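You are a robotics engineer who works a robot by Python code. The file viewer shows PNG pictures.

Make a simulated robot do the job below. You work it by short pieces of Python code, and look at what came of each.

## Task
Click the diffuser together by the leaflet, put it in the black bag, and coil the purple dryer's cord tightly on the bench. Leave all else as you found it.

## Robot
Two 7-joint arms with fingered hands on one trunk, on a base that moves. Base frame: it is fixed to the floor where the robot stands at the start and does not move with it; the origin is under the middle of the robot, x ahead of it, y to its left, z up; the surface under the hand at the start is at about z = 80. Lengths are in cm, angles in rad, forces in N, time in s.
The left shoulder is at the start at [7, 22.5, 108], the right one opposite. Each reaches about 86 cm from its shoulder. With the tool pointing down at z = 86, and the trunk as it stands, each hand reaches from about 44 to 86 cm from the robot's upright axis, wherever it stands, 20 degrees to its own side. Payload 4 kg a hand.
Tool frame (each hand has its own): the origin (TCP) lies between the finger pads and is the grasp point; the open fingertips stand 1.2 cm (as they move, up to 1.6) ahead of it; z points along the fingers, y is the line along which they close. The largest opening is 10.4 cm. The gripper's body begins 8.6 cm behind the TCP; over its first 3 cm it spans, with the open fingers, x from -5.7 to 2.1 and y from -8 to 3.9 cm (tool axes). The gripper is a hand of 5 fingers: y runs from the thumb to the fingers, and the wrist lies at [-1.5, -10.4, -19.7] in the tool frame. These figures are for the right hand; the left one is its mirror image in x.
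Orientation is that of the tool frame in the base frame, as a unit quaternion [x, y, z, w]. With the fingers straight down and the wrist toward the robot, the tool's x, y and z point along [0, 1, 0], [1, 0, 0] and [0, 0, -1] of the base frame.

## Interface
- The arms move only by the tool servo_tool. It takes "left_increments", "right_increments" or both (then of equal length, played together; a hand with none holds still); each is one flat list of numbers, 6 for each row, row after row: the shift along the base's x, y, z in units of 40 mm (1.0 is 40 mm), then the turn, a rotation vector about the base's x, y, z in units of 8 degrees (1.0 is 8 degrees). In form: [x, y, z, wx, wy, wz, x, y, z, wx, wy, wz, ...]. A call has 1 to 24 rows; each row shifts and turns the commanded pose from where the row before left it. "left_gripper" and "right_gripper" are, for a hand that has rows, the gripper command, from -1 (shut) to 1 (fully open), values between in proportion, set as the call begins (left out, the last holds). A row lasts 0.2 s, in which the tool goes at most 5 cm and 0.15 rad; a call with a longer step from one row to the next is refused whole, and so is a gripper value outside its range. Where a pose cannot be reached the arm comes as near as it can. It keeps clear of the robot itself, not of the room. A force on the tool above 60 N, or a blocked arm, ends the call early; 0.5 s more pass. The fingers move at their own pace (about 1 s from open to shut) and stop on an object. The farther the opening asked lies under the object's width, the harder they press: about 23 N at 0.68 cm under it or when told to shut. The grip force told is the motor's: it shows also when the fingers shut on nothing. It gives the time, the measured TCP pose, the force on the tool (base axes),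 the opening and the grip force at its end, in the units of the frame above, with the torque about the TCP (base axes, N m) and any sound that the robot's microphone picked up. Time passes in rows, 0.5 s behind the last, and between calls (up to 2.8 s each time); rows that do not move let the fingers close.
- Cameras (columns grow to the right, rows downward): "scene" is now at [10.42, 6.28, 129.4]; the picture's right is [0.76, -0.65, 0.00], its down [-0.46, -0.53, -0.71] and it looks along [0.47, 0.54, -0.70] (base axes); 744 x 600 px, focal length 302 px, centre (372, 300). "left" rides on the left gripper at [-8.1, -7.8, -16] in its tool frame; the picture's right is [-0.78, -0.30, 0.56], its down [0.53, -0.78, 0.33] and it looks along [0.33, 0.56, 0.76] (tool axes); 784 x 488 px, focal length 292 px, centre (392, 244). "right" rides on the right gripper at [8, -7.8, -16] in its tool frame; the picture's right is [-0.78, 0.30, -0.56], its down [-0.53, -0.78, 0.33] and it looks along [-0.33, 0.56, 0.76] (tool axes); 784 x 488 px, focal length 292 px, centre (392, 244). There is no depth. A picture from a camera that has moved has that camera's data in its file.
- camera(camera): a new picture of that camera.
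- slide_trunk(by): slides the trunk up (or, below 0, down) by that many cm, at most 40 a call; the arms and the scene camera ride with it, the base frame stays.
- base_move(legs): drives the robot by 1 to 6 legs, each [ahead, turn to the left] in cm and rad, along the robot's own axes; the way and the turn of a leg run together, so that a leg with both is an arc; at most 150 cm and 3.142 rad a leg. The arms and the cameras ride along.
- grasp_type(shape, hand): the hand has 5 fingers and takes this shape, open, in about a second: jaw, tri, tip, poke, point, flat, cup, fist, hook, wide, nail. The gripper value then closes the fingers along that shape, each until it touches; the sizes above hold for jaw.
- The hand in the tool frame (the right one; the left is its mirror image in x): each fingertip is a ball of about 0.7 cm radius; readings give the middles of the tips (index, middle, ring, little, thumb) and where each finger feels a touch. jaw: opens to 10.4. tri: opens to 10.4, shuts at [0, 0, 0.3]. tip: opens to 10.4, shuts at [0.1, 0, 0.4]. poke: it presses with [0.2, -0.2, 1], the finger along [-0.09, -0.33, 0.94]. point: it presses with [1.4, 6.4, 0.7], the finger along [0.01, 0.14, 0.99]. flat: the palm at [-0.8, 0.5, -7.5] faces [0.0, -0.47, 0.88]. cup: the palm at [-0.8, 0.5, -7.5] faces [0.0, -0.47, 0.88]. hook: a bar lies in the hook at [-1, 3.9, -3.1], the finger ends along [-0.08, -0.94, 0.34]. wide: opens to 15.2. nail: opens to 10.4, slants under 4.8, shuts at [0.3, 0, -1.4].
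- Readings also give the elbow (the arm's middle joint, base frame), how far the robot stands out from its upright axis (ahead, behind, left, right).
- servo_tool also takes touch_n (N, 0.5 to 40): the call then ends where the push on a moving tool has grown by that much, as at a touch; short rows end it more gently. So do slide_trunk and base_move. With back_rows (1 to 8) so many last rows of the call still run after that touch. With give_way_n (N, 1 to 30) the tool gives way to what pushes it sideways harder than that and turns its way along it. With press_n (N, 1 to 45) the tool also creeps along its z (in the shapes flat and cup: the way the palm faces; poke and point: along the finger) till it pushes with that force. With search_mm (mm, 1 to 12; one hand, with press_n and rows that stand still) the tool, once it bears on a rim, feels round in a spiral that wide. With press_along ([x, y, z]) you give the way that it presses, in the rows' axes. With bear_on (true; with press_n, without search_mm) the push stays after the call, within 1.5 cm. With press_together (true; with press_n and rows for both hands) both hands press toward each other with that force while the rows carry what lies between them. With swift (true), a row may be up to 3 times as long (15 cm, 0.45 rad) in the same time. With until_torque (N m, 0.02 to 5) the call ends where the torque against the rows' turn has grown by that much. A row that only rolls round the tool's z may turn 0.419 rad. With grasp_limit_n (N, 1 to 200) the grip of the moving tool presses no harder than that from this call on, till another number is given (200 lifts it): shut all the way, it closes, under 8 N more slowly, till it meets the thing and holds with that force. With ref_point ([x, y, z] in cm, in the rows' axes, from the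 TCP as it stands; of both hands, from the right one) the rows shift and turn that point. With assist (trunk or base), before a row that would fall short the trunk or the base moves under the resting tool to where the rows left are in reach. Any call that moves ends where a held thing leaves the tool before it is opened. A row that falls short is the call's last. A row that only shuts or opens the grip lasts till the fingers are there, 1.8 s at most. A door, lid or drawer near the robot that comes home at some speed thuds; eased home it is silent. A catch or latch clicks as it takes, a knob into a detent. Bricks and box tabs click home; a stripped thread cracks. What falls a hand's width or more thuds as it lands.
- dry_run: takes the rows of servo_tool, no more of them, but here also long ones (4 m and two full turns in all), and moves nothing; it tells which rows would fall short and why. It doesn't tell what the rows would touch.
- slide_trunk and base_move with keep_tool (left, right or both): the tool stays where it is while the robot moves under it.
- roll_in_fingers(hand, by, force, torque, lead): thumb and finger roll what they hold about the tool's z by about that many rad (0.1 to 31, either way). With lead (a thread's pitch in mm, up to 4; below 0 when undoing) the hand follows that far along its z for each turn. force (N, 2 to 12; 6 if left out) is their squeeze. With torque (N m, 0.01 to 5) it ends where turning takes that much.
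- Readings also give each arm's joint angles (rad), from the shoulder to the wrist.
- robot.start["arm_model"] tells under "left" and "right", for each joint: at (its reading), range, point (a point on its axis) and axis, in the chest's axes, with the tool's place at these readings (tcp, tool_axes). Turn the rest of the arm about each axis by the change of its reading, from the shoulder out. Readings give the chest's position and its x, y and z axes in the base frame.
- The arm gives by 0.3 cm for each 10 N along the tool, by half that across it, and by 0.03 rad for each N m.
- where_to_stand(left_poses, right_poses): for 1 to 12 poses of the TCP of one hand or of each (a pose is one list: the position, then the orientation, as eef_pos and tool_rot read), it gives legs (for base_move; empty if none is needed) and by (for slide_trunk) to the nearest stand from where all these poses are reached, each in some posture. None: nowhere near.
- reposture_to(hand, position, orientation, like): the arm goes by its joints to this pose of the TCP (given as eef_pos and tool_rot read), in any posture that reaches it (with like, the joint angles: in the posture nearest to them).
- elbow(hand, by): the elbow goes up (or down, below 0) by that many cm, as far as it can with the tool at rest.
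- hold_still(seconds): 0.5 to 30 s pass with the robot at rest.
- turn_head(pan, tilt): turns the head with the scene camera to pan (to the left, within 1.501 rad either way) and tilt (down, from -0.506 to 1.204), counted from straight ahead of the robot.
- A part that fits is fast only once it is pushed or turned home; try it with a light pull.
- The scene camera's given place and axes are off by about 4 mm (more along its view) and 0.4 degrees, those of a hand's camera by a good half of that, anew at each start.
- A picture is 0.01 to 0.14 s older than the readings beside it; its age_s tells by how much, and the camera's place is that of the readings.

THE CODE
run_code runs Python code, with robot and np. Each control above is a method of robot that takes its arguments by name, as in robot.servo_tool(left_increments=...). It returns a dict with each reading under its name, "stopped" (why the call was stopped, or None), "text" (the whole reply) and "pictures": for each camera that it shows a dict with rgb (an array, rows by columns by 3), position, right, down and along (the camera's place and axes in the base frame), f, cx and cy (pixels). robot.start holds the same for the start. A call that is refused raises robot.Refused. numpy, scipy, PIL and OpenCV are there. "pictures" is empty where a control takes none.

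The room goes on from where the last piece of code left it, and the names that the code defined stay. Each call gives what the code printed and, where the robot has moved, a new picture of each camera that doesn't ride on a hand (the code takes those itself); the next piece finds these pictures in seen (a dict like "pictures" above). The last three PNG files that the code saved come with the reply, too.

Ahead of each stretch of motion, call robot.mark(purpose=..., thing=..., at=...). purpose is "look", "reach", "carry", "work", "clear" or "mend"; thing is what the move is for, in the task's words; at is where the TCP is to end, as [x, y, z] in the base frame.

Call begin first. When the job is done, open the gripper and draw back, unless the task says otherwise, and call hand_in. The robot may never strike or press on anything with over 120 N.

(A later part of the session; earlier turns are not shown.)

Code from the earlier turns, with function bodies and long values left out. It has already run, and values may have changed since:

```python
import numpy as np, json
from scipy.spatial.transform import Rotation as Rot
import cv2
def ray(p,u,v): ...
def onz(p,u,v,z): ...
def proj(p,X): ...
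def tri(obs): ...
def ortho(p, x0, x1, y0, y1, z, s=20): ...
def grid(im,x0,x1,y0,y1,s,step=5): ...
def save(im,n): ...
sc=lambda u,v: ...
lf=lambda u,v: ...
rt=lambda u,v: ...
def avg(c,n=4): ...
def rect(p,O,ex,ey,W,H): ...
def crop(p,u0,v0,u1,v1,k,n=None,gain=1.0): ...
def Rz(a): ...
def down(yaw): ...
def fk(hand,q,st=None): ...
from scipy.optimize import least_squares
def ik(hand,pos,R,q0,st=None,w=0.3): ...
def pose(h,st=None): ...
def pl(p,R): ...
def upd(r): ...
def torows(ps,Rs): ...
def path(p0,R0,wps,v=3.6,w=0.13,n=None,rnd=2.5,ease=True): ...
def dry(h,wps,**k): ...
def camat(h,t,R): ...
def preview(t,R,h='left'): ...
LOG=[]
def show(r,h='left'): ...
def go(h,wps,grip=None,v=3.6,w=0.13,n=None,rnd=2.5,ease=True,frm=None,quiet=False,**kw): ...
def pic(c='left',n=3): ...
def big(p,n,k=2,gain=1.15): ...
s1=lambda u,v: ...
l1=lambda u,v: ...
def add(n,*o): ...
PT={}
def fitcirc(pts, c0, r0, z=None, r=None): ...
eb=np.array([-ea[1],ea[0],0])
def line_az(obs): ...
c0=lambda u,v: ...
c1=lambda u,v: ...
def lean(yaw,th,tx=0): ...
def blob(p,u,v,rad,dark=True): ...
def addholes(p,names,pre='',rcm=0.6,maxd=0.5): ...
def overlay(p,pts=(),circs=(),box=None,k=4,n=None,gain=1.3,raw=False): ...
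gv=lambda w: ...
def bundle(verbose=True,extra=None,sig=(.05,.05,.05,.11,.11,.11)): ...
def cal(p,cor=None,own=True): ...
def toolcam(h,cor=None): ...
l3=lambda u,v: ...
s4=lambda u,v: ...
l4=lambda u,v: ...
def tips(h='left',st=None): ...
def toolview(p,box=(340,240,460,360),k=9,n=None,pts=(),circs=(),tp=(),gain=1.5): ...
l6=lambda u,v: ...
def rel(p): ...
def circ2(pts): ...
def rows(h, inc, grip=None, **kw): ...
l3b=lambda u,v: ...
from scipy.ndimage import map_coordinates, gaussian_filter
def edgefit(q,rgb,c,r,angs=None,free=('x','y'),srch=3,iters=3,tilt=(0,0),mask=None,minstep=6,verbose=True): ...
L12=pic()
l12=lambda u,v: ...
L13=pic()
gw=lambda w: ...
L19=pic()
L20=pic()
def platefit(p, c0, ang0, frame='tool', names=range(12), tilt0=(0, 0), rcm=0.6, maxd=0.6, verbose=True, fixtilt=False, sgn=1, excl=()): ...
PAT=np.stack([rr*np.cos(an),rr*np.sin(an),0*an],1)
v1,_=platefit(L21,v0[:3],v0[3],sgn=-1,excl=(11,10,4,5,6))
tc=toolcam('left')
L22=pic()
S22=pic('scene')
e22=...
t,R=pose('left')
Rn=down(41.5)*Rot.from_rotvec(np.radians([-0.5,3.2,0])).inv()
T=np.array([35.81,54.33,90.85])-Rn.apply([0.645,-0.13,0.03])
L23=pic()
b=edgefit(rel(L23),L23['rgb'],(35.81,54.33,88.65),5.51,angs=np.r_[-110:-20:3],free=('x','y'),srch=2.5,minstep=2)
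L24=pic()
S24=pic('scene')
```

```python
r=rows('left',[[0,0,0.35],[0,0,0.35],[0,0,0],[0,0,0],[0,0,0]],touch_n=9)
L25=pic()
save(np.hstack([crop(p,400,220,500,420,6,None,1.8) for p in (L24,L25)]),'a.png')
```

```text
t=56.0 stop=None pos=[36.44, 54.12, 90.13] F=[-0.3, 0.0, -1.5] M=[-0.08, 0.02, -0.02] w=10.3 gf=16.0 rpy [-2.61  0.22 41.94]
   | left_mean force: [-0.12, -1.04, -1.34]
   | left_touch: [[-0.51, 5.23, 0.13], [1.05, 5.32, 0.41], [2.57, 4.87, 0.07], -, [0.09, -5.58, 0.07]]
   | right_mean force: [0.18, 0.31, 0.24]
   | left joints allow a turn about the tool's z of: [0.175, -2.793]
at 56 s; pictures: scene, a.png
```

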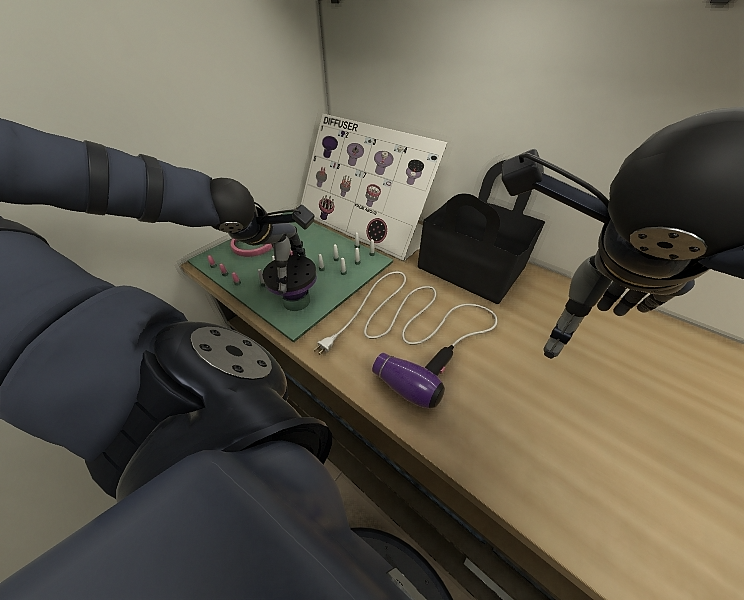

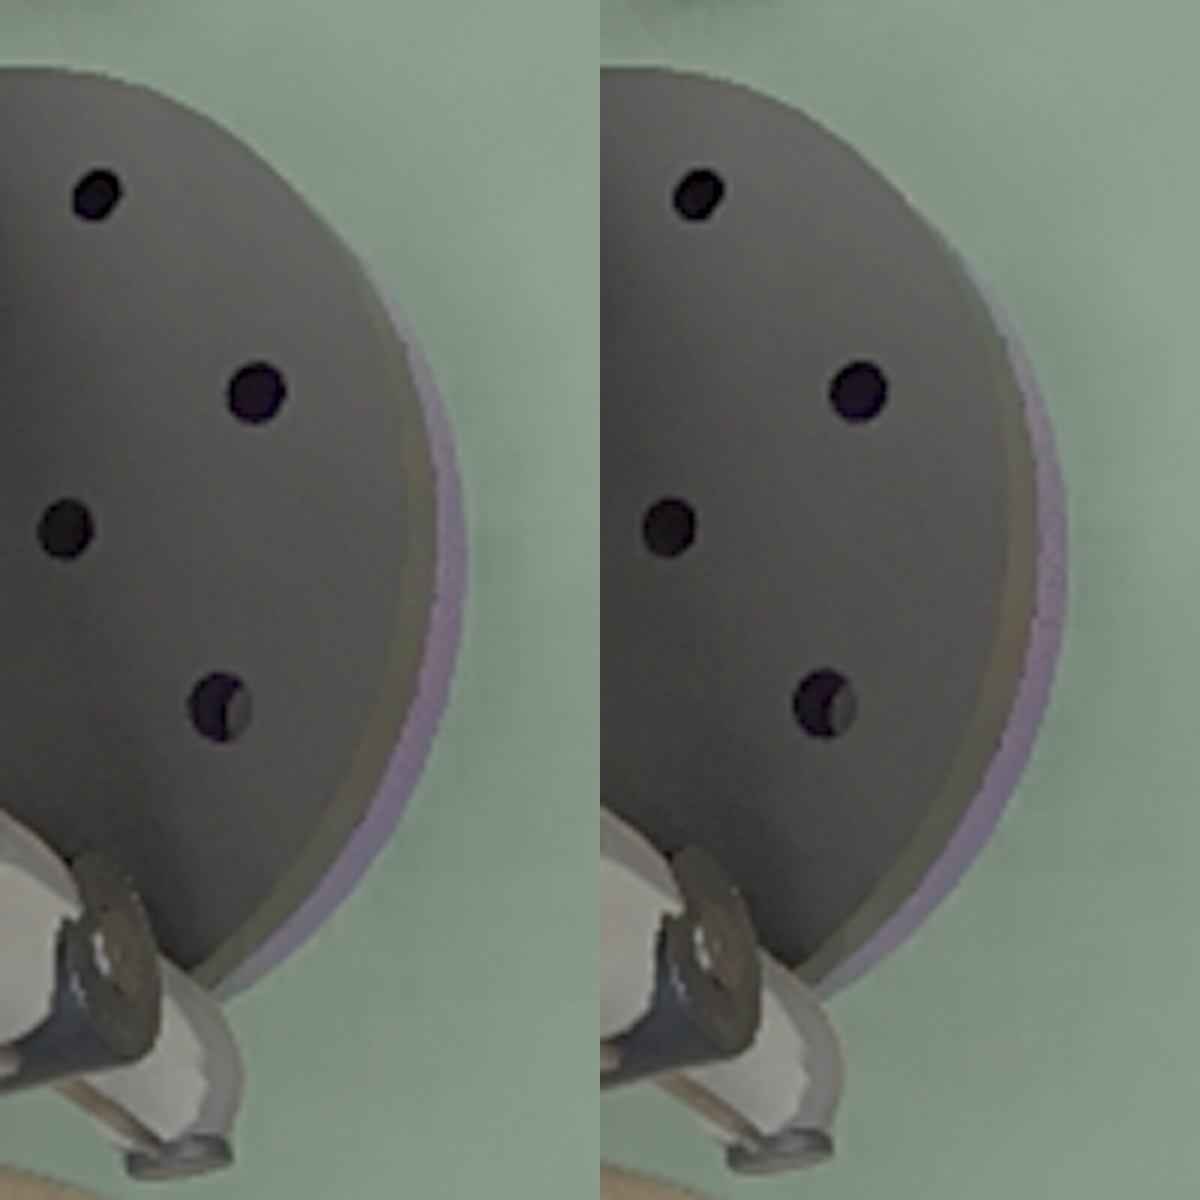

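```python
def chain(pts,n=6):
    out=[]
    for a,b in zip(pts[:-1],pts[1:]):
        for s in np.linspace(0,1,n): out.append(np.array(a)*(1-s)+np.array(b)*s)
    return np.array(out)
def handballs(w):
    h=w/2
    idx=chain([(0,h+.75,.42,.75),(0,h+1.8,-1.3,.95),(-.2,h+2.5,-3.6,1.05),(-.6,2.6,-8,1.3)])
    th=chain([(0,-h-.95,.3,.95),(0,-h-2.2,-1.5,1.2),(-.2,-h-3.4,-4.2,1.5),(-.3,-4.5,-8,2.2)])
    mid=chain([(1,-.3,-4.4,.8),(1.1,1.2,-3,.95),(1.1,3,-4.2,1.05)])
    rg=chain([(2.5,-.8,-5,.8),(2.7,.8,-3.4,.95),(2.8,2.6,-4.5,1.05),(4.5,2,-5.5,1)])
    body=np.array([(x,y,-10.6,2) for x in(-.1,1.8,3.7) for y in(-6,-3,0,1.9)])
    return np.vstack([idx,th,mid,rg,body])
def pinballs(top,L):
    return chain([(top[0],top[1],top[2]-.3,.42),(top[0],top[1],top[2]-L*.6,.6),(top[0],top[1],top[2]-L,.66)],7)
def clear(tcp,yaw,obs,w):
    hb=handballs(w);X=tcp+down(yaw).apply(hb[:,:3])
    if len(obs)==0: return 9.
    O=np.vstack(obs)
    return float((np.linalg.norm(X[:,None]-O[None,:,:3],axis=2)-hb[:,3:4]-O[None,:,3]).min())
LP,LW=2.75,4.1
import itertools
def plan(ang,yaws=range(25,76,5)):
    Hs=np.array([35.8,54.45,89.6])+Rz(ang).apply(PAT)
    top=lambda i:Hs[i]+[0,0,LP if i>=8 else LW]
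    ob={i:pinballs(top(i),LP if i>=8 else LW) for i in range(12)}
    C={(i,j,y):clear(top(i)-[0,0,.45],y,[ob[j]],1.5) for i in range(12) for j in range(12) if i!=j for y in yaws}
    def best(i,done): return max((min([C[i,j,y] for j in done]+[1.2])-0.002*abs(y-42),y) for y in yaws)
    res=[]
    for grp,pre in ((range(8,12),[]),(range(8),[8,9,10,11])):
        from functools import lru_cache
        @lru_cache(None)
        def rec(done):
            if len(done)==len(grp): return (9,0,())
            o=[]
            for i in grp:
                if i in done: continue
                c,y=best(i,list(done)+pre);m,s,seq=rec(tuple(sorted(done+(i,))))
                o.append((round(min(c,m),2),s+c,((i,y,round(c,2)),)+seq))
            return max(o)
        res.append(rec(()))
    return res
for ang in (10,25,40):
    print(ang,plan(ang))
print(plan(10,range(10,101,5)))
```

```text
10 [(0.03, 2.44307422494386, ((9, 40, 1.2), (8, 40, 1.2), (11, 25, 0.03), (10, 25, 0.03))), (0.12, 4.338728933048061, ((1, 75, 0.12), (2, 45, 1.19), (0, 25, 0.39), (7, 65, 1.15), (5, 75, 0.34), (6, 25, 0.41), (3, 25, 0.41), (4, 40, 0.31)))]
25 [(0.37, 3.208909879625696, ((8, 40, 1.2), (11, 25, 0.51), (9, 75, 1.13), (10, 30, 0.37))), (0.43, 6.031097404011707, ((4, 25, 0.93), (1, 25, 0.43), (5, 25, 0.61), (3, 75, 0.89), (0, 25, 0.78), (7, 75, 1.09), (6, 30, 0.74), (2, 30, 0.55)))]
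40 [(0.38, 3.3921772871069473, ((9, 40, 1.2), (10, 25, 0.92), (11, 75, 0.9), (8, 35, 0.38))), (0.32, 5.855987686078384, ((4, 30, 1.18), (3, 75, 0.32), (5, 35, 0.75), (2, 45, 0.57), (0, 25, 1.17), (7, 75, 0.55), (6, 45, 0.76), (1, 35, 0.56)))]
[(0.34, 3.178909879625687, ((8, 40, 1.2), (11, 10, 0.48), (9, 60, 1.16), (10, 15, 0.34))), (0.66, 6.810843254976365, ((4, 10, 0.9), (1, 100, 0.7), (0, 10, 0.75), (7, 65, 1.15), (5, 95, 0.74), (6, 15, 0.71), (2, 45, 1.19), (3, 95, 0.66)))]
at 56 s; pictures: none, as the robot has not moved
```

```python
t,R=pose('left');ref=R.apply([0.645,-0.13,0])
robot.mark(purpose='carry',thing='diffuser',at=[36.5,54.3,89.7])
r=rows('left',[[0,0,0,0,0,4],[0,0,-0.05,0,0,7],[0,0,-0.15,0,0,5],[0,0,-0.3,0,0,2]],ref_point=[float(a) for a in ref])
robot.mark(purpose='clear',thing='diffuser plate (step 4)',at=[36.5,55,94])
r=rows('left',[[0,0,0],[0,0,0],[0,0,0],[0,0,0.8],[0,0.3,1.8],[0,0.6,1.6]],grip=gw(12.5))
robot.mark(purpose='reach',thing='pink pin (step 5)',at=[43.3,68.1,87.5])
r=upd(robot.grasp_type(shape='tip',hand='left'));show(r)
L26=pic()
v,Hs=platefit(L26,(35.8,54.45,89.6),28,frame='base',maxd=.8)
overlay(L26,Hs,[],(330,200,560,430),5,'a.png',gain=1.8);
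```

```text
t=57.1 stop=None pos=[36.66, 54.22, 89.79] F=[-1.1, 0.2, 3.2] M=[-0.04, 0.0, -0.03] w=10.3 gf=15.3 rpy [-2.47 -0.07 60.09]
   | left_touch: [[-0.51, 5.16, 0.18], [1.08, 5.34, 0.39], [2.64, 4.9, 0.09], -, [0.03, -5.63, 0.12]]
   | left joints allow a turn about the tool's z of: [0.524, -1.745]
t=59.7 stop=None pos=[36.55, 55.21, 93.69] F=[0.3, -0.1, 0.0] M=[0.06, 0.01, 0.01] w=12.62 gf=0.1 rpy [-2.47 -0.07 59.84]
   | left joints allow a turn about the tool's z of: [2.967, -2.618]
t=60.6 stop=None pos=[36.54, 55.19, 93.66] F=[-0.2, 0.0, 0.4] M=[0.02, 0.02, -0.01] w=10.13 gf=0.1 rpy [-2.47 -0.07 59.84]
plate [35.9  54.56 89.76 29.    0.61  0.01] holes [0, 1, 2, 3, 4, 5, 8, 9, 10, 11] rms 0.23
at 61 s; pictures: scene, a.png
```

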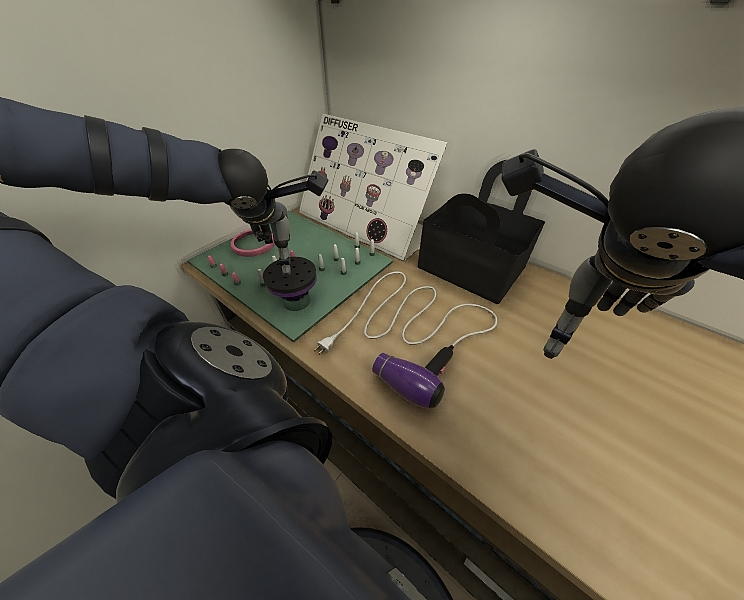

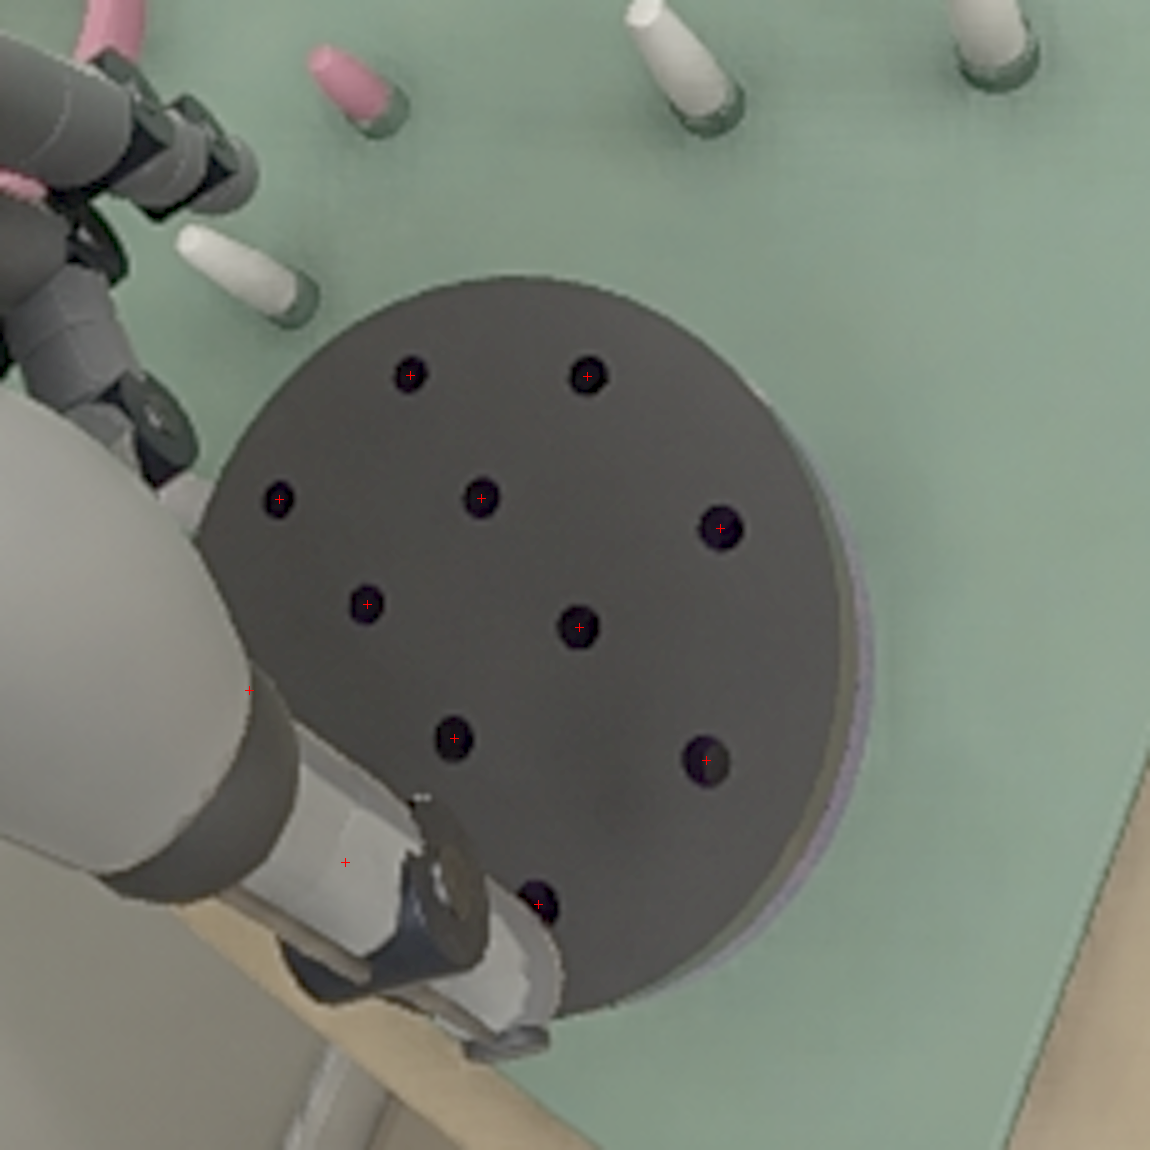

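```python
PL=np.array([35.87,54.52,89.7,29.,0,0])
print(plan(29,range(25,71,5)))
left_on_mat=[f'p{i}' for i in range(1,5)]+[f'w{i}' for i in range(1,9)]
done=[]
def obst(skip):
    o=[pinballs(PT[k],LP if k[0]=='p' else LW) for k in left_on_mat if k!=skip]
    a=np.linspace(0,2*np.pi,40)
    o.append(np.c_[PL[0]+5*np.cos(a),PL[1]+5*np.sin(a),89.2+0*a,.6+0*a])
    o.append(np.c_[38.7+5.5*np.cos(a),82.3+5.5*np.sin(a),82+0*a,.6+0*a])
    Hs=PL[:3]+Rz(PL[3]).apply(PAT)
    o+=[pinballs(Hs[i]+[0,0,LP if i>=8 else LW],LP if i>=8 else LW) for i in done]
    return o
def wallgap(tcp,yaw,w):
    hb=handballs(w);X=tcp+down(yaw).apply(hb[:,:3]);return float((82.9-X@eb-hb[:,3]).min())
for k in left_on_mat:
    print(k,[(y,round(clear(PT[k]-[0,0,.45],y,obst(k),2.2),1)) for y in range(20,71,10)],round(wallgap(PT[k],30,2.2),1))
P=PT['p4'];R=down(50)
robot.mark(purpose='reach',thing='pink pin (step 5)',at=[P[0],P[1],86.5])
t,_=pose('left')
T=P+[0,0,2.2]-R.apply([-.08,-.2,0])
r=go('left',[(T+[-.6,-1,5.5],None),(T,R)],grip=gv(2.2),v=2.8,rnd=4)
La=pic();toolview(La,n='a.png',pts=[P],circs=[list(P)+[.38]]);
```

```text
[(0.39, 3.3479404359917364, ((9, 40, 1.2), (10, 25, 0.63), (11, 70, 1.13), (8, 25, 0.39))), (0.52, 5.763505597093687, ((0, 25, 0.89), (4, 25, 1.03), (5, 25, 0.71), (3, 70, 0.56), (7, 70, 0.78), (6, 35, 0.75), (2, 35, 0.52), (1, 25, 0.53)))]
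p1 [(20, 3.7), (30, 3.6), (40, 3.2), (50, 2.7), (60, 2.2), (70, 1.7)] 2.6
p2 [(20, 2.8), (30, 2.8), (40, 2.9), (50, 2.7), (60, 2.2), (70, 1.7)] 7.9
p3 [(20, 2.8), (30, 2.8), (40, 2.9), (50, 2.9), (60, 2.5), (70, 2.0)] 13.3
p4 [(20, 0.4), (30, 0.8), (40, 1.4), (50, 1.9), (60, 2.5), (70, 3.0)] 17.2
w1 [(20, 1.6), (30, 1.6), (40, 1.7), (50, 1.6), (60, 0.9), (70, 0.3)] 18.7
w2 [(20, 1.1), (30, 1.1), (40, 1.3), (50, 1.6), (60, 1.6), (70, 1.4)] 17.2
w3 [(20, 0.8), (30, 0.9), (40, 1.1), (50, 1.5), (60, 2.0), (70, 2.7)] 25.6
w4 [(20, 1.0), (30, 1.3), (40, 1.7), (50, 1.9), (60, 1.7), (70, 1.6)] 25.6
w5 [(20, 1.5), (30, 1.7), (40, 2.1), (50, 2.4), (60, 2.2), (70, 2.1)] 31.0
w6 [(20, 1.0), (30, 1.3), (40, 1.7), (50, 2.2), (60, 2.7), (70, 3.2)] 31.1
w7 [(20, 3.2), (30, 2.8), (40, 2.5), (50, 2.4), (60, 2.1), (70, 1.6)] 26.3
w8 [(20, 1.2), (30, 1.5), (40, 2.0), (50, 2.5), (60, 2.4), (70, 2.0)] 31.7
t=63.1 stop=None pos=[43.13, 68.26, 86.67] F=[0.6, 0.2, 0.6] M=[0.0, 0.04, 0.01] w=2.31 gf=0.1 rpy [-0.15  0.07 50.23]
   | left joints allow a turn about the tool's z of: [2.269, -1.396]
at 63 s; pictures: scene, a.png
```

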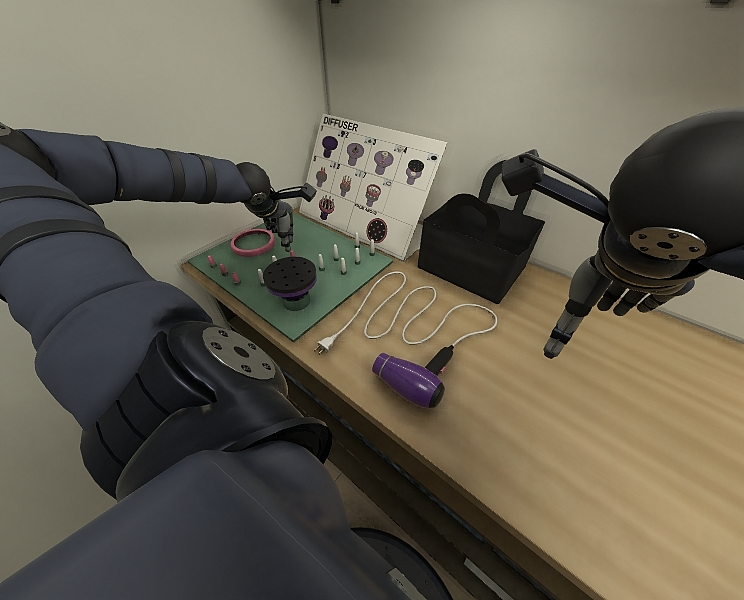

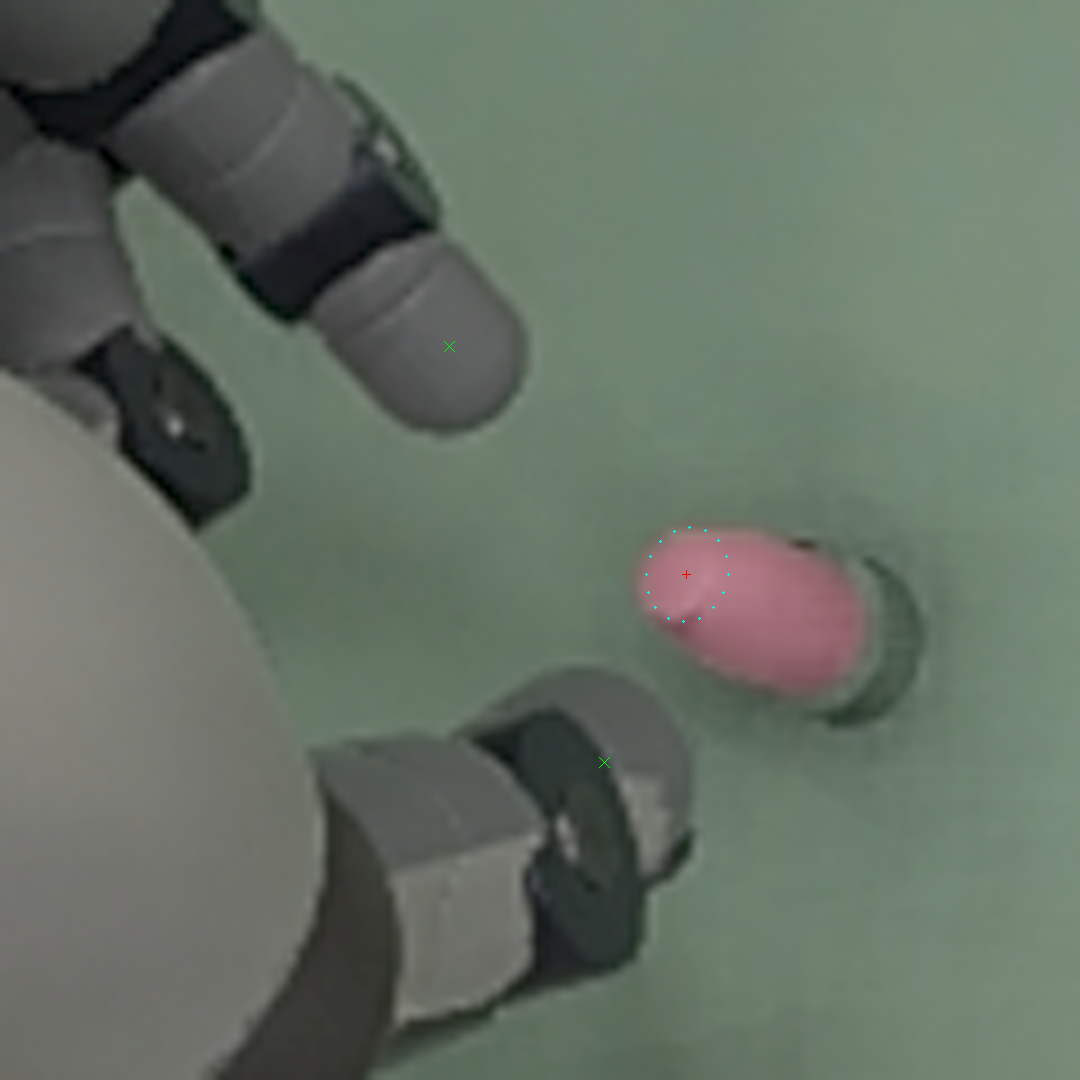

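```python
from scipy.spatial import ConvexHull
PROF={'p':[(0,.38),(1.5,.58),(2.7,.62)],'w':[(0,.39),(2.3,.6),(4.05,.64)]}
def pinmodel(kind,prof=None):
    pr=np.array(prof or PROF[kind]);s=np.unique(np.r_[np.linspace(0,pr[-1,0],18),pr[:,0]]);r=np.interp(s,pr[:,0],pr[:,1])
    a=np.linspace(0,2*np.pi,72,endpoint=False)
    return np.stack([r[:,None]*np.cos(a),r[:,None]*np.sin(a),s[:,None]+0*a],-1).reshape(-1,3)
def pinpts(v,M): return v[:3]+Rot.from_rotvec(np.radians([v[3],v[4],0])).apply(M)
def outline(q,v,M):
    uv=proj(q,pinpts(v,M));h=ConvexHull(uv).vertices;P=uv[h];Q=np.roll(P,-1,0);L=np.linalg.norm(Q-P,axis=1);c=np.r_[0,np.cumsum(L)]
    ss=np.arange(0,c[-1],1.0);j=np.searchsorted(c,ss,side='right')-1;f=((ss-c[j])/L[j])[:,None]
    Mo=M[h[j]]*(1-f)+M[np.roll(h,-1)[j]]*f;tg=(Q-P)[j]/L[j][:,None]
    return Mo,np.stack([tg[:,1],-tg[:,0]],1)
def pinfit(p,kind,v0,sig=(1,1,.02,.3,.3),srch=5,verbose=True,held=False,prof=None):
    # in the tool frame: v = top x,y,z, tilt about x,y (deg); the pin points along +z
    q=toolcam('left');M=pinmodel(kind,prof);v0=np.array(v0,float);v=v0.copy()
    img=gaussian_filter(p['rgb'][...,0].astype(float),.5)
    ft=np.array(p['st']['left_fingertips']);th=proj(q,ft[4]);th2=proj(q,ft[4]+[0,-1.0,-1.6])
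    for it in range(6):
        Mo,nn=outline(q,v,M);uv=proj(q,pinpts(v,Mo))
        s=np.arange(-srch,srch+.01,.2);S=uv[:,None]+s[None,:,None]*nn[:,None]-.5
        pf=map_coordinates(img,[S[...,1],S[...,0]],order=3,mode='nearest');g=-np.gradient(pf,.2,axis=1)
        j=g.argmax(1);E=uv+s[j][:,None]*nn
        ok=(j>0)&(j<len(s)-1)&(g.max(1)>7)&(np.linalg.norm(E-th,axis=1)>14.5)&(np.linalg.norm(E-th2,axis=1)>15)
        f=lambda w:np.r_[((proj(q,pinpts(w,Mo))-E)*nn).sum(1)[ok],(w-v0)/np.array(sig)*.6]
        sol=least_squares(f,v,loss='cauchy',f_scale=max(.5,srch/3));v=sol.x;srch=max(1.6,srch*.65)
    res=sol.fun[:-5];good=(np.abs(res)<.6).sum()
    if verbose: print('pin',v,'pts',len(Mo),'ok',ok.sum(),'good',good,'med',np.median(np.abs(res)).round(2))
    p['outl']=proj(q,pinpts(v,Mo));p['good']=good
    return v
def pinview(p,n=None,box=(365,265,465,345),k=8,pts=(),tp=()):
    im=toolview(p,box,k,None,pts=(),tp=tp)
    for a in (p.get('outl',np.zeros((0,2)))[::2]-box[:2])*k-.5: cv2.circle(im,(int(round(a[0])),int(round(a[1]))),1,(0,255,255),-1)
    if len(pts):
        for a in (proj(rel(p),np.array(pts))-box[:2])*k-.5: cv2.drawMarker(im,(int(round(a[0])),int(round(a[1]))),(255,0,0),cv2.MARKER_CROSS,9,1)
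    if n: save(im,n)
    return im
def totool(X,st=None):
    t,R=pose('left',st);return R.inv().apply(np.array(X)-t)
v=pinfit(La,'p',np.r_[totool(P),0,0]);a=pinview(La)
t,R=pose('left');Pm=t+R.apply(v[:3]);print(Pm,P)
PINCH=np.array([-.08,-.17,0])
G=Pm-R.apply(PINCH)-[0,0,0.6];R=down(50)
r=go('left',[(G,R)],v=1.0)
Lb=pic();v=pinfit(Lb,'p',np.r_[totool(Pm),0,0]);b=pinview(Lb);print(r['left_fingertips'])
save(np.hstack([a,b]),'a.png')
```

```text
pin [-0.33 -0.11  2.28 -0.05  2.34] pts 74 ok 72 good 57 med 0.3
[43.31 67.96 84.39] [43.28 68.1  84.39]
t=64.5 stop=None pos=[43.59, 68.23, 83.89] F=[0.3, -0.1, 0.2] M=[0.0, 0.04, -0.02] w=2.31 gf=0.0 rpy [ 0.32  0.12 49.65]
   | left joints allow a turn about the tool's z of: [0.175, -1.571]
pin [ 0.06 -0.24 -0.5  -5.45  6.09] pts 78 ok 61 good 45 med 0.22
[[0.02, 1.74, 0.37], [0.89, -0.39, -4.67], [2.51, -0.66, -5.54], [3.56, -0.79, -6.2], [-0.04, -1.86, 0.37]]
at 64 s; pictures: scene, a.png
```

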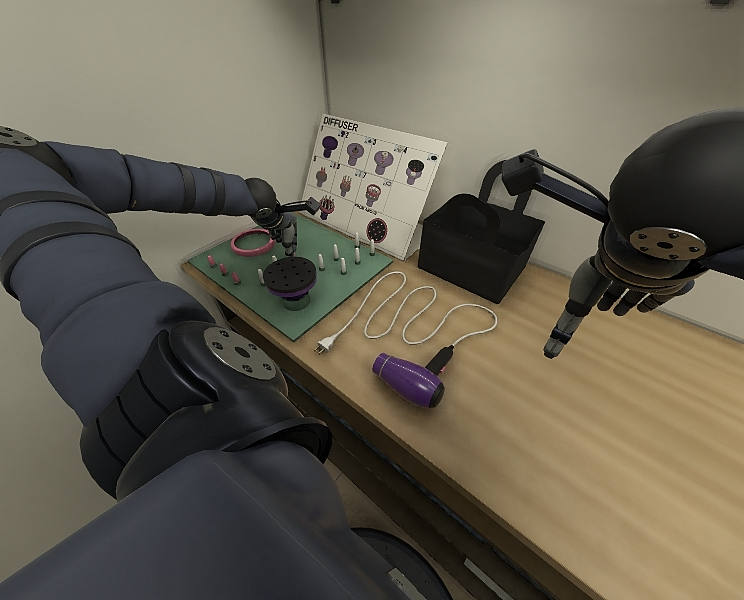

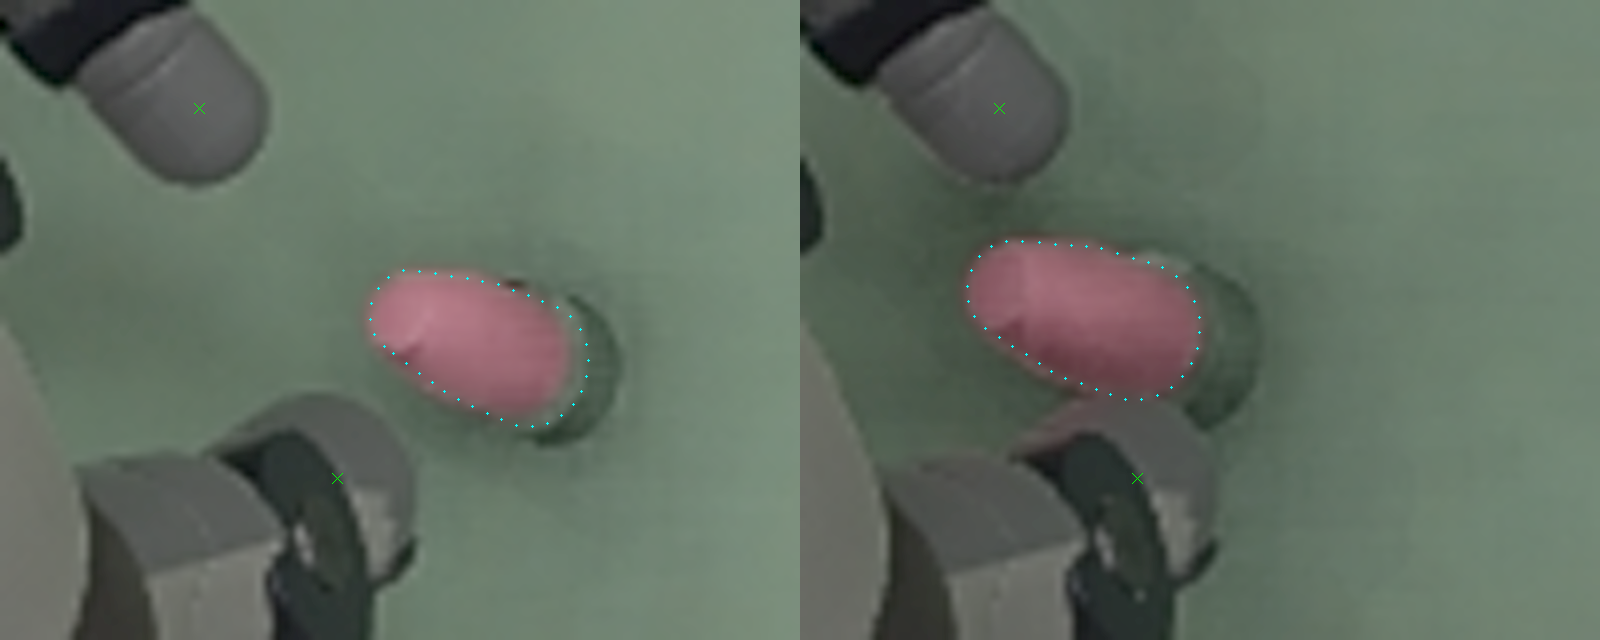

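```python
def totoolR(p): 
    t,R=pose('left',p['st']); d=R.inv().apply([0,0,-1]); return np.degrees([-d[1],d[0]])
def proffit(pics,kind,tops,x0):
    best=[]
    for L in x0:
        for rb in (0.6,0.65,0.7):
            for fm in (0.5,0.7):
                prof=[(0,.39),(L*fm,rb-.03),(L,rb)];sc=0
                for p,X in zip(pics,tops):
                    pinfit(p,kind,np.r_[totool(X,p['st']),totoolR(p)],sig=(1,1,.02,.02,.02),srch=3,verbose=False,prof=prof);sc+=p['good']/len(p['outl'])
                best.append((round(sc,2),L,rb,fm))
    print(sorted(best)[::-1][:8])
proffit([La,Lb,L13,L20],'p',[Pm,Pm,PT['p4'],PT['p4']],(2.0,2.15,2.3,2.45,2.6))
proffit([L12,L12,L19,L22],'w',[PT['w3'],PT['w2'],PT['w4'],PT['w3']],(3.4,3.55,3.7,3.85,4.0))
```

```text
[(np.float64(2.75), 2.15, 0.6, 0.5), (np.float64(2.61), 2.6, 0.65, 0.5), (np.float64(2.61), 2.15, 0.65, 0.5), (np.float64(2.57), 2.3, 0.6, 0.5), (np.float64(2.54), 2.6, 0.7, 0.5), (np.float64(2.49), 2.0, 0.65, 0.5), (np.float64(2.48), 2.0, 0.6, 0.5), (np.float64(2.45), 2.15, 0.6, 0.7)]
[(np.float64(3.47), 3.4, 0.6, 0.5), (np.float64(3.43), 3.55, 0.6, 0.5), (np.float64(3.17), 3.7, 0.6, 0.5), (np.float64(3.14), 3.55, 0.65, 0.7), (np.float64(3.14), 3.4, 0.6, 0.7), (np.float64(3.04), 3.55, 0.6, 0.7), (np.float64(3.04), 3.4, 0.65, 0.7), (np.float64(2.99), 3.7, 0.65, 0.5)]
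at 64 s; pictures: none, as the robot has not moved
```

```python
LP,LW=2.2,3.5
PROF={'p':[(0,.39),(1.1,.57),(2.17,.61)],'w':[(0,.39),(1.75,.57),(3.48,.6)]}
v=pinfit(Lb,'p',np.r_[totool(Pm),totoolR(Lb)],sig=(1,1,.02,.02,.02))
robot.mark(purpose='carry',thing='pink pin (step 5)',at=[37.4,55.4,93.5])
r=rows('left',[[0,0,0]]*3,grip=-1,grasp_limit_n=16)
Lc=pic();v=pinfit(Lc,'p',np.r_[v[:3],0,0],sig=(1,1,.02,5,5));print(r['left_fingertips'])
save(np.hstack([pinview(Lb),pinview(Lc)]),'a.png')
```

```text
pin [ 0.09 -0.23 -0.5  -0.12 -0.32] pts 79 ok 61 good 45 med 0.21
t=66.2 stop=None pos=[43.57, 68.26, 83.88] F=[0.4, -0.1, 0.4] M=[0.03, 0.04, -0.01] w=0.87 gf=15.1 rpy [ 0.07  0.15 49.87]
   | left_mean force: [-0.1, -0.07, -0.03]
   | left_touch: [[-0.07, 0.65, 0.45], -, -, -, [0.15, -0.37, 0.39]]
   | right_mean force: [0.04, 0.17, 0.06]
   | left joints allow a turn about the tool's z of: [0.175, -1.571]
pin [ 0.18  0.12 -0.5   7.43 -1.92] pts 83 ok 42 good 36 med 0.26
[[-0.37, 1.02, 0.34], [0.88, -0.28, -5.3], [2.49, -0.76, -6.12], [3.54, -0.74, -6.82], [0.0, -0.76, 0.26]]
at 66 s; pictures: scene, a.png
```

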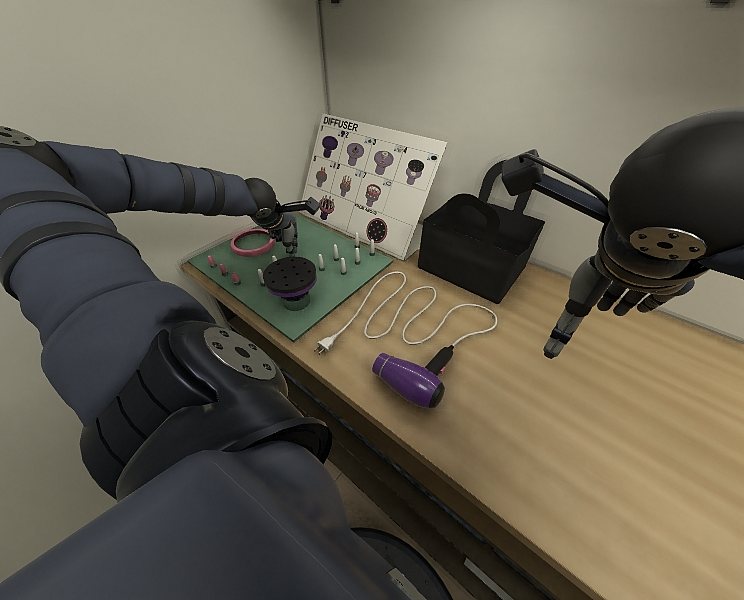

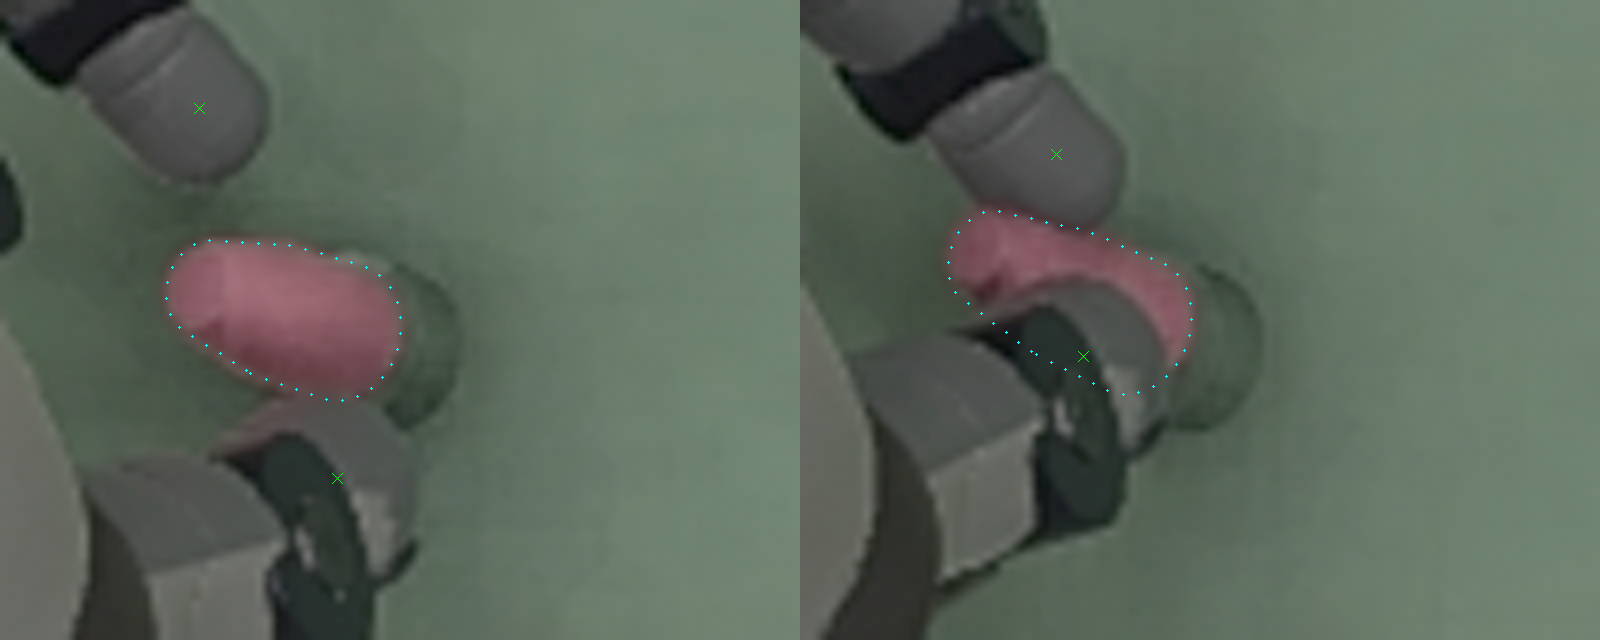

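```python
def holes(): return PL[:3]+Rz(PL[3]).apply(PAT)
t,R0_=pose('left');R=down(40);h=holes()[9]
T=h+[0,0,4.6]-R.apply([0.1,0,0])
r=go('left',[(t+[0,0,2.5],None),(t+[-.3,-.6,10],None),(T+[0,0,1.2],None),(T,R)],v=2.8,rnd=3)
Ld=pic();v=pinfit(Ld,'p',v,sig=(1,1,.05,8,8));print(r['left_fingertips'])
pv,Hs=platefit(Ld,PL[:3],PL[3],frame='base',fixtilt=True)
pinview(Ld,'a.png',box=(350,250,480,370),pts=Hs);
```

```text
t=67.2 stop=stopped in row 3 (left hand): the held thing left the tool; the commanded pose is now the measured one pos=[43.63, 68.24, 86.27] F=[0.2, -0.1, -0.7] M=[-0.02, -0.01, 0.03] w=0.0 gf=3.9 rpy [ 0.03  0.25 48.78]
   | left joints allow a turn about the tool's z of: [2.269, -1.396]
   | stopped in row 3 (left hand): the held thing left the tool; the commanded pose is now the measured one
pin [ 0.35  0.71 -0.5   9.54 -0.48] pts 82 ok 13 good 9 med 0.31
[[-0.09, 0.67, 0.44], [0.86, -0.36, -4.79], [2.53, -0.69, -5.47], [3.68, -0.76, -6.29], [0.0, -0.58, 0.26]]
too few []
Traceback (most recent call last):
  File "code51", line 7, in <module>
    pv,Hs=platefit(Ld,PL[:3],PL[3],frame='base',fixtilt=True)
    ^^^^^
TypeError: cannot unpack non-iterable NoneType object
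at 67 s; pictures: scene
```

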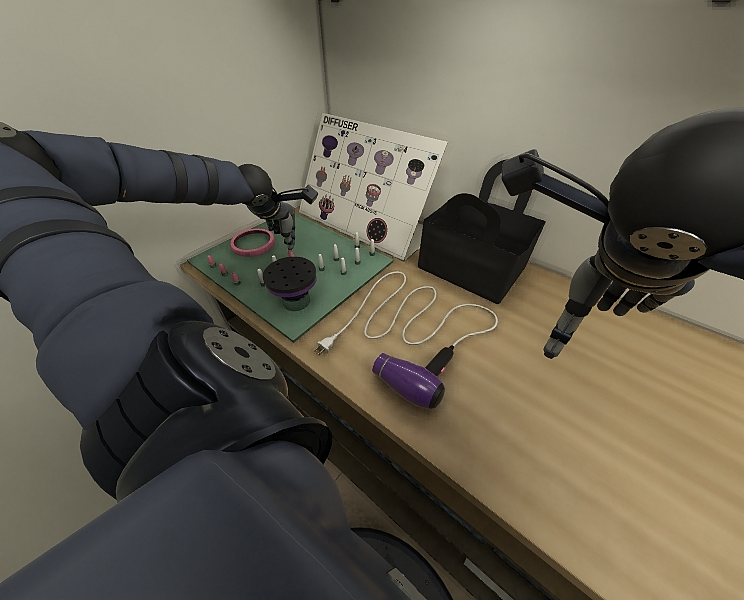

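```python
toolview(Ld,(340,230,500,380),7,'a.png',pts=[Pm]);print(LOG[-2][:900])
```

```text
time_s: 66.2
left_eef_pos: [43.57, 68.26, 83.88]
left_tool_rot: [0.343, 0.939, -0.001, -0.001]
left_wrist_force: [0.4, -0.1, 0.4]
left_mean force: [-0.1, -0.07, -0.03]
left_moment: [0.03, 0.04, -0.01]
left_gripper_width: 0.87
left_finger_force: 15.1
left_shape: tip
left_fingertips: [[-0.37, 1.02, 0.34], [0.88, -0.28, -5.3], [2.49, -0.76, -6.12], [3.54, -0.74, -6.82], [0.0, -0.76, 0.26]]
left_touch: [[-0.07, 0.65, 0.45], -, -, -, [0.15, -0.37, 0.39]]
left_joint angles: [0.585, 1.937, -1.063, 1.721, 1.19, -0.679, 1.103]
left_elbow: [8.8, 53.83, 117.01]
right_eef_pos: [49.89, 7.65, 103.16]
right_tool_rot: [0.707, 0.707, 0.001, 0.0]
right_wrist_force: [0.5, 0.4, -0.2]
right_mean force: [0.04, 0.17, 0.06]
right_moment: [-0.01, -0.01, -0.01]
right_gripper_width: 10.38
right_finger_force: 0.1
right_shape: jaw
right_fingertips: [[0.53, 5.79, 0.33], [-1.09, 5.98, 0.41], [-2.74, 5.92, 0.01], [-4.3
at 67 s; pictures: a.png
```

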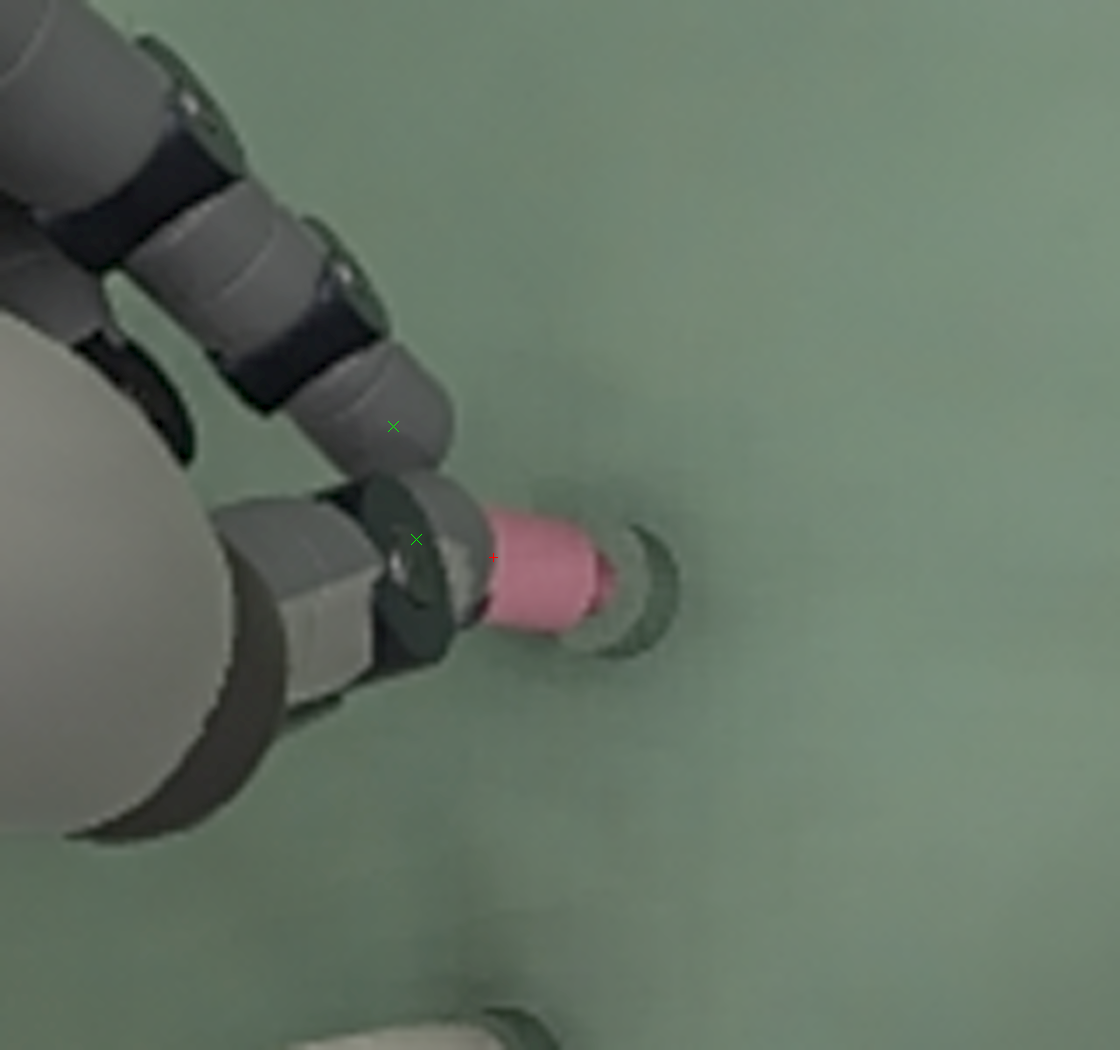

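```python
robot.mark(purpose='mend',thing='pink pin (step 5)',at=[43.4,68.1,84.2])
r=rows('left',[[0,0,0]],grip=gv(2.2))
Le=pic()
for dz in (0,0.3,0.6,0.9):
    v=pinfit(Le,'p',np.r_[totool(Pm+[0,0,dz]),totoolR(Le)],sig=(1,1,.02,.3,.3)); t,R=pose('left');print(dz,t+R.apply(v[:3]))
toolview(Le,(360,260,480,370),9,'a.png',pts=[Pm],circs=[(Pm[0],Pm[1],82.2,.75),(Pm[0],Pm[1],80.9,.75)]);
```

```text
t=68.2 stop=None pos=[43.59, 68.1, 86.18] F=[-0.4, 0.3, 0.3] M=[-0.02, 0.01, 0.0] w=2.15 gf=0.2 rpy [ 0.07  0.15 48.78]
   | left_mean force: [-0.14, 0.11, 0.18]
   | right_mean force: [-0.18, -0.39, -0.14]
   | left joints allow a turn about the tool's z of: [2.269, -1.396]
pin [ 0.43 -0.03  1.79 -0.04 -0.1 ] pts 71 ok 48 good 40 med 0.21
0 [43.24 68.36 84.39]
pin [ 0.31 -0.15  1.49 -0.11 -0.06] pts 72 ok 47 good 43 med 0.2
0.3 [43.25 68.19 84.69]
pin [ 0.19 -0.28  1.19 -0.17 -0.03] pts 73 ok 45 good 44 med 0.21
0.6 [43.26 68.02 84.99]
pin [  0.42  -0.26   0.89   4.4  -11.49] pts 81 ok 57 good 50 med 0.22
0.9 [43.1  68.18 85.29]
at 68 s; pictures: scene, a.png
```

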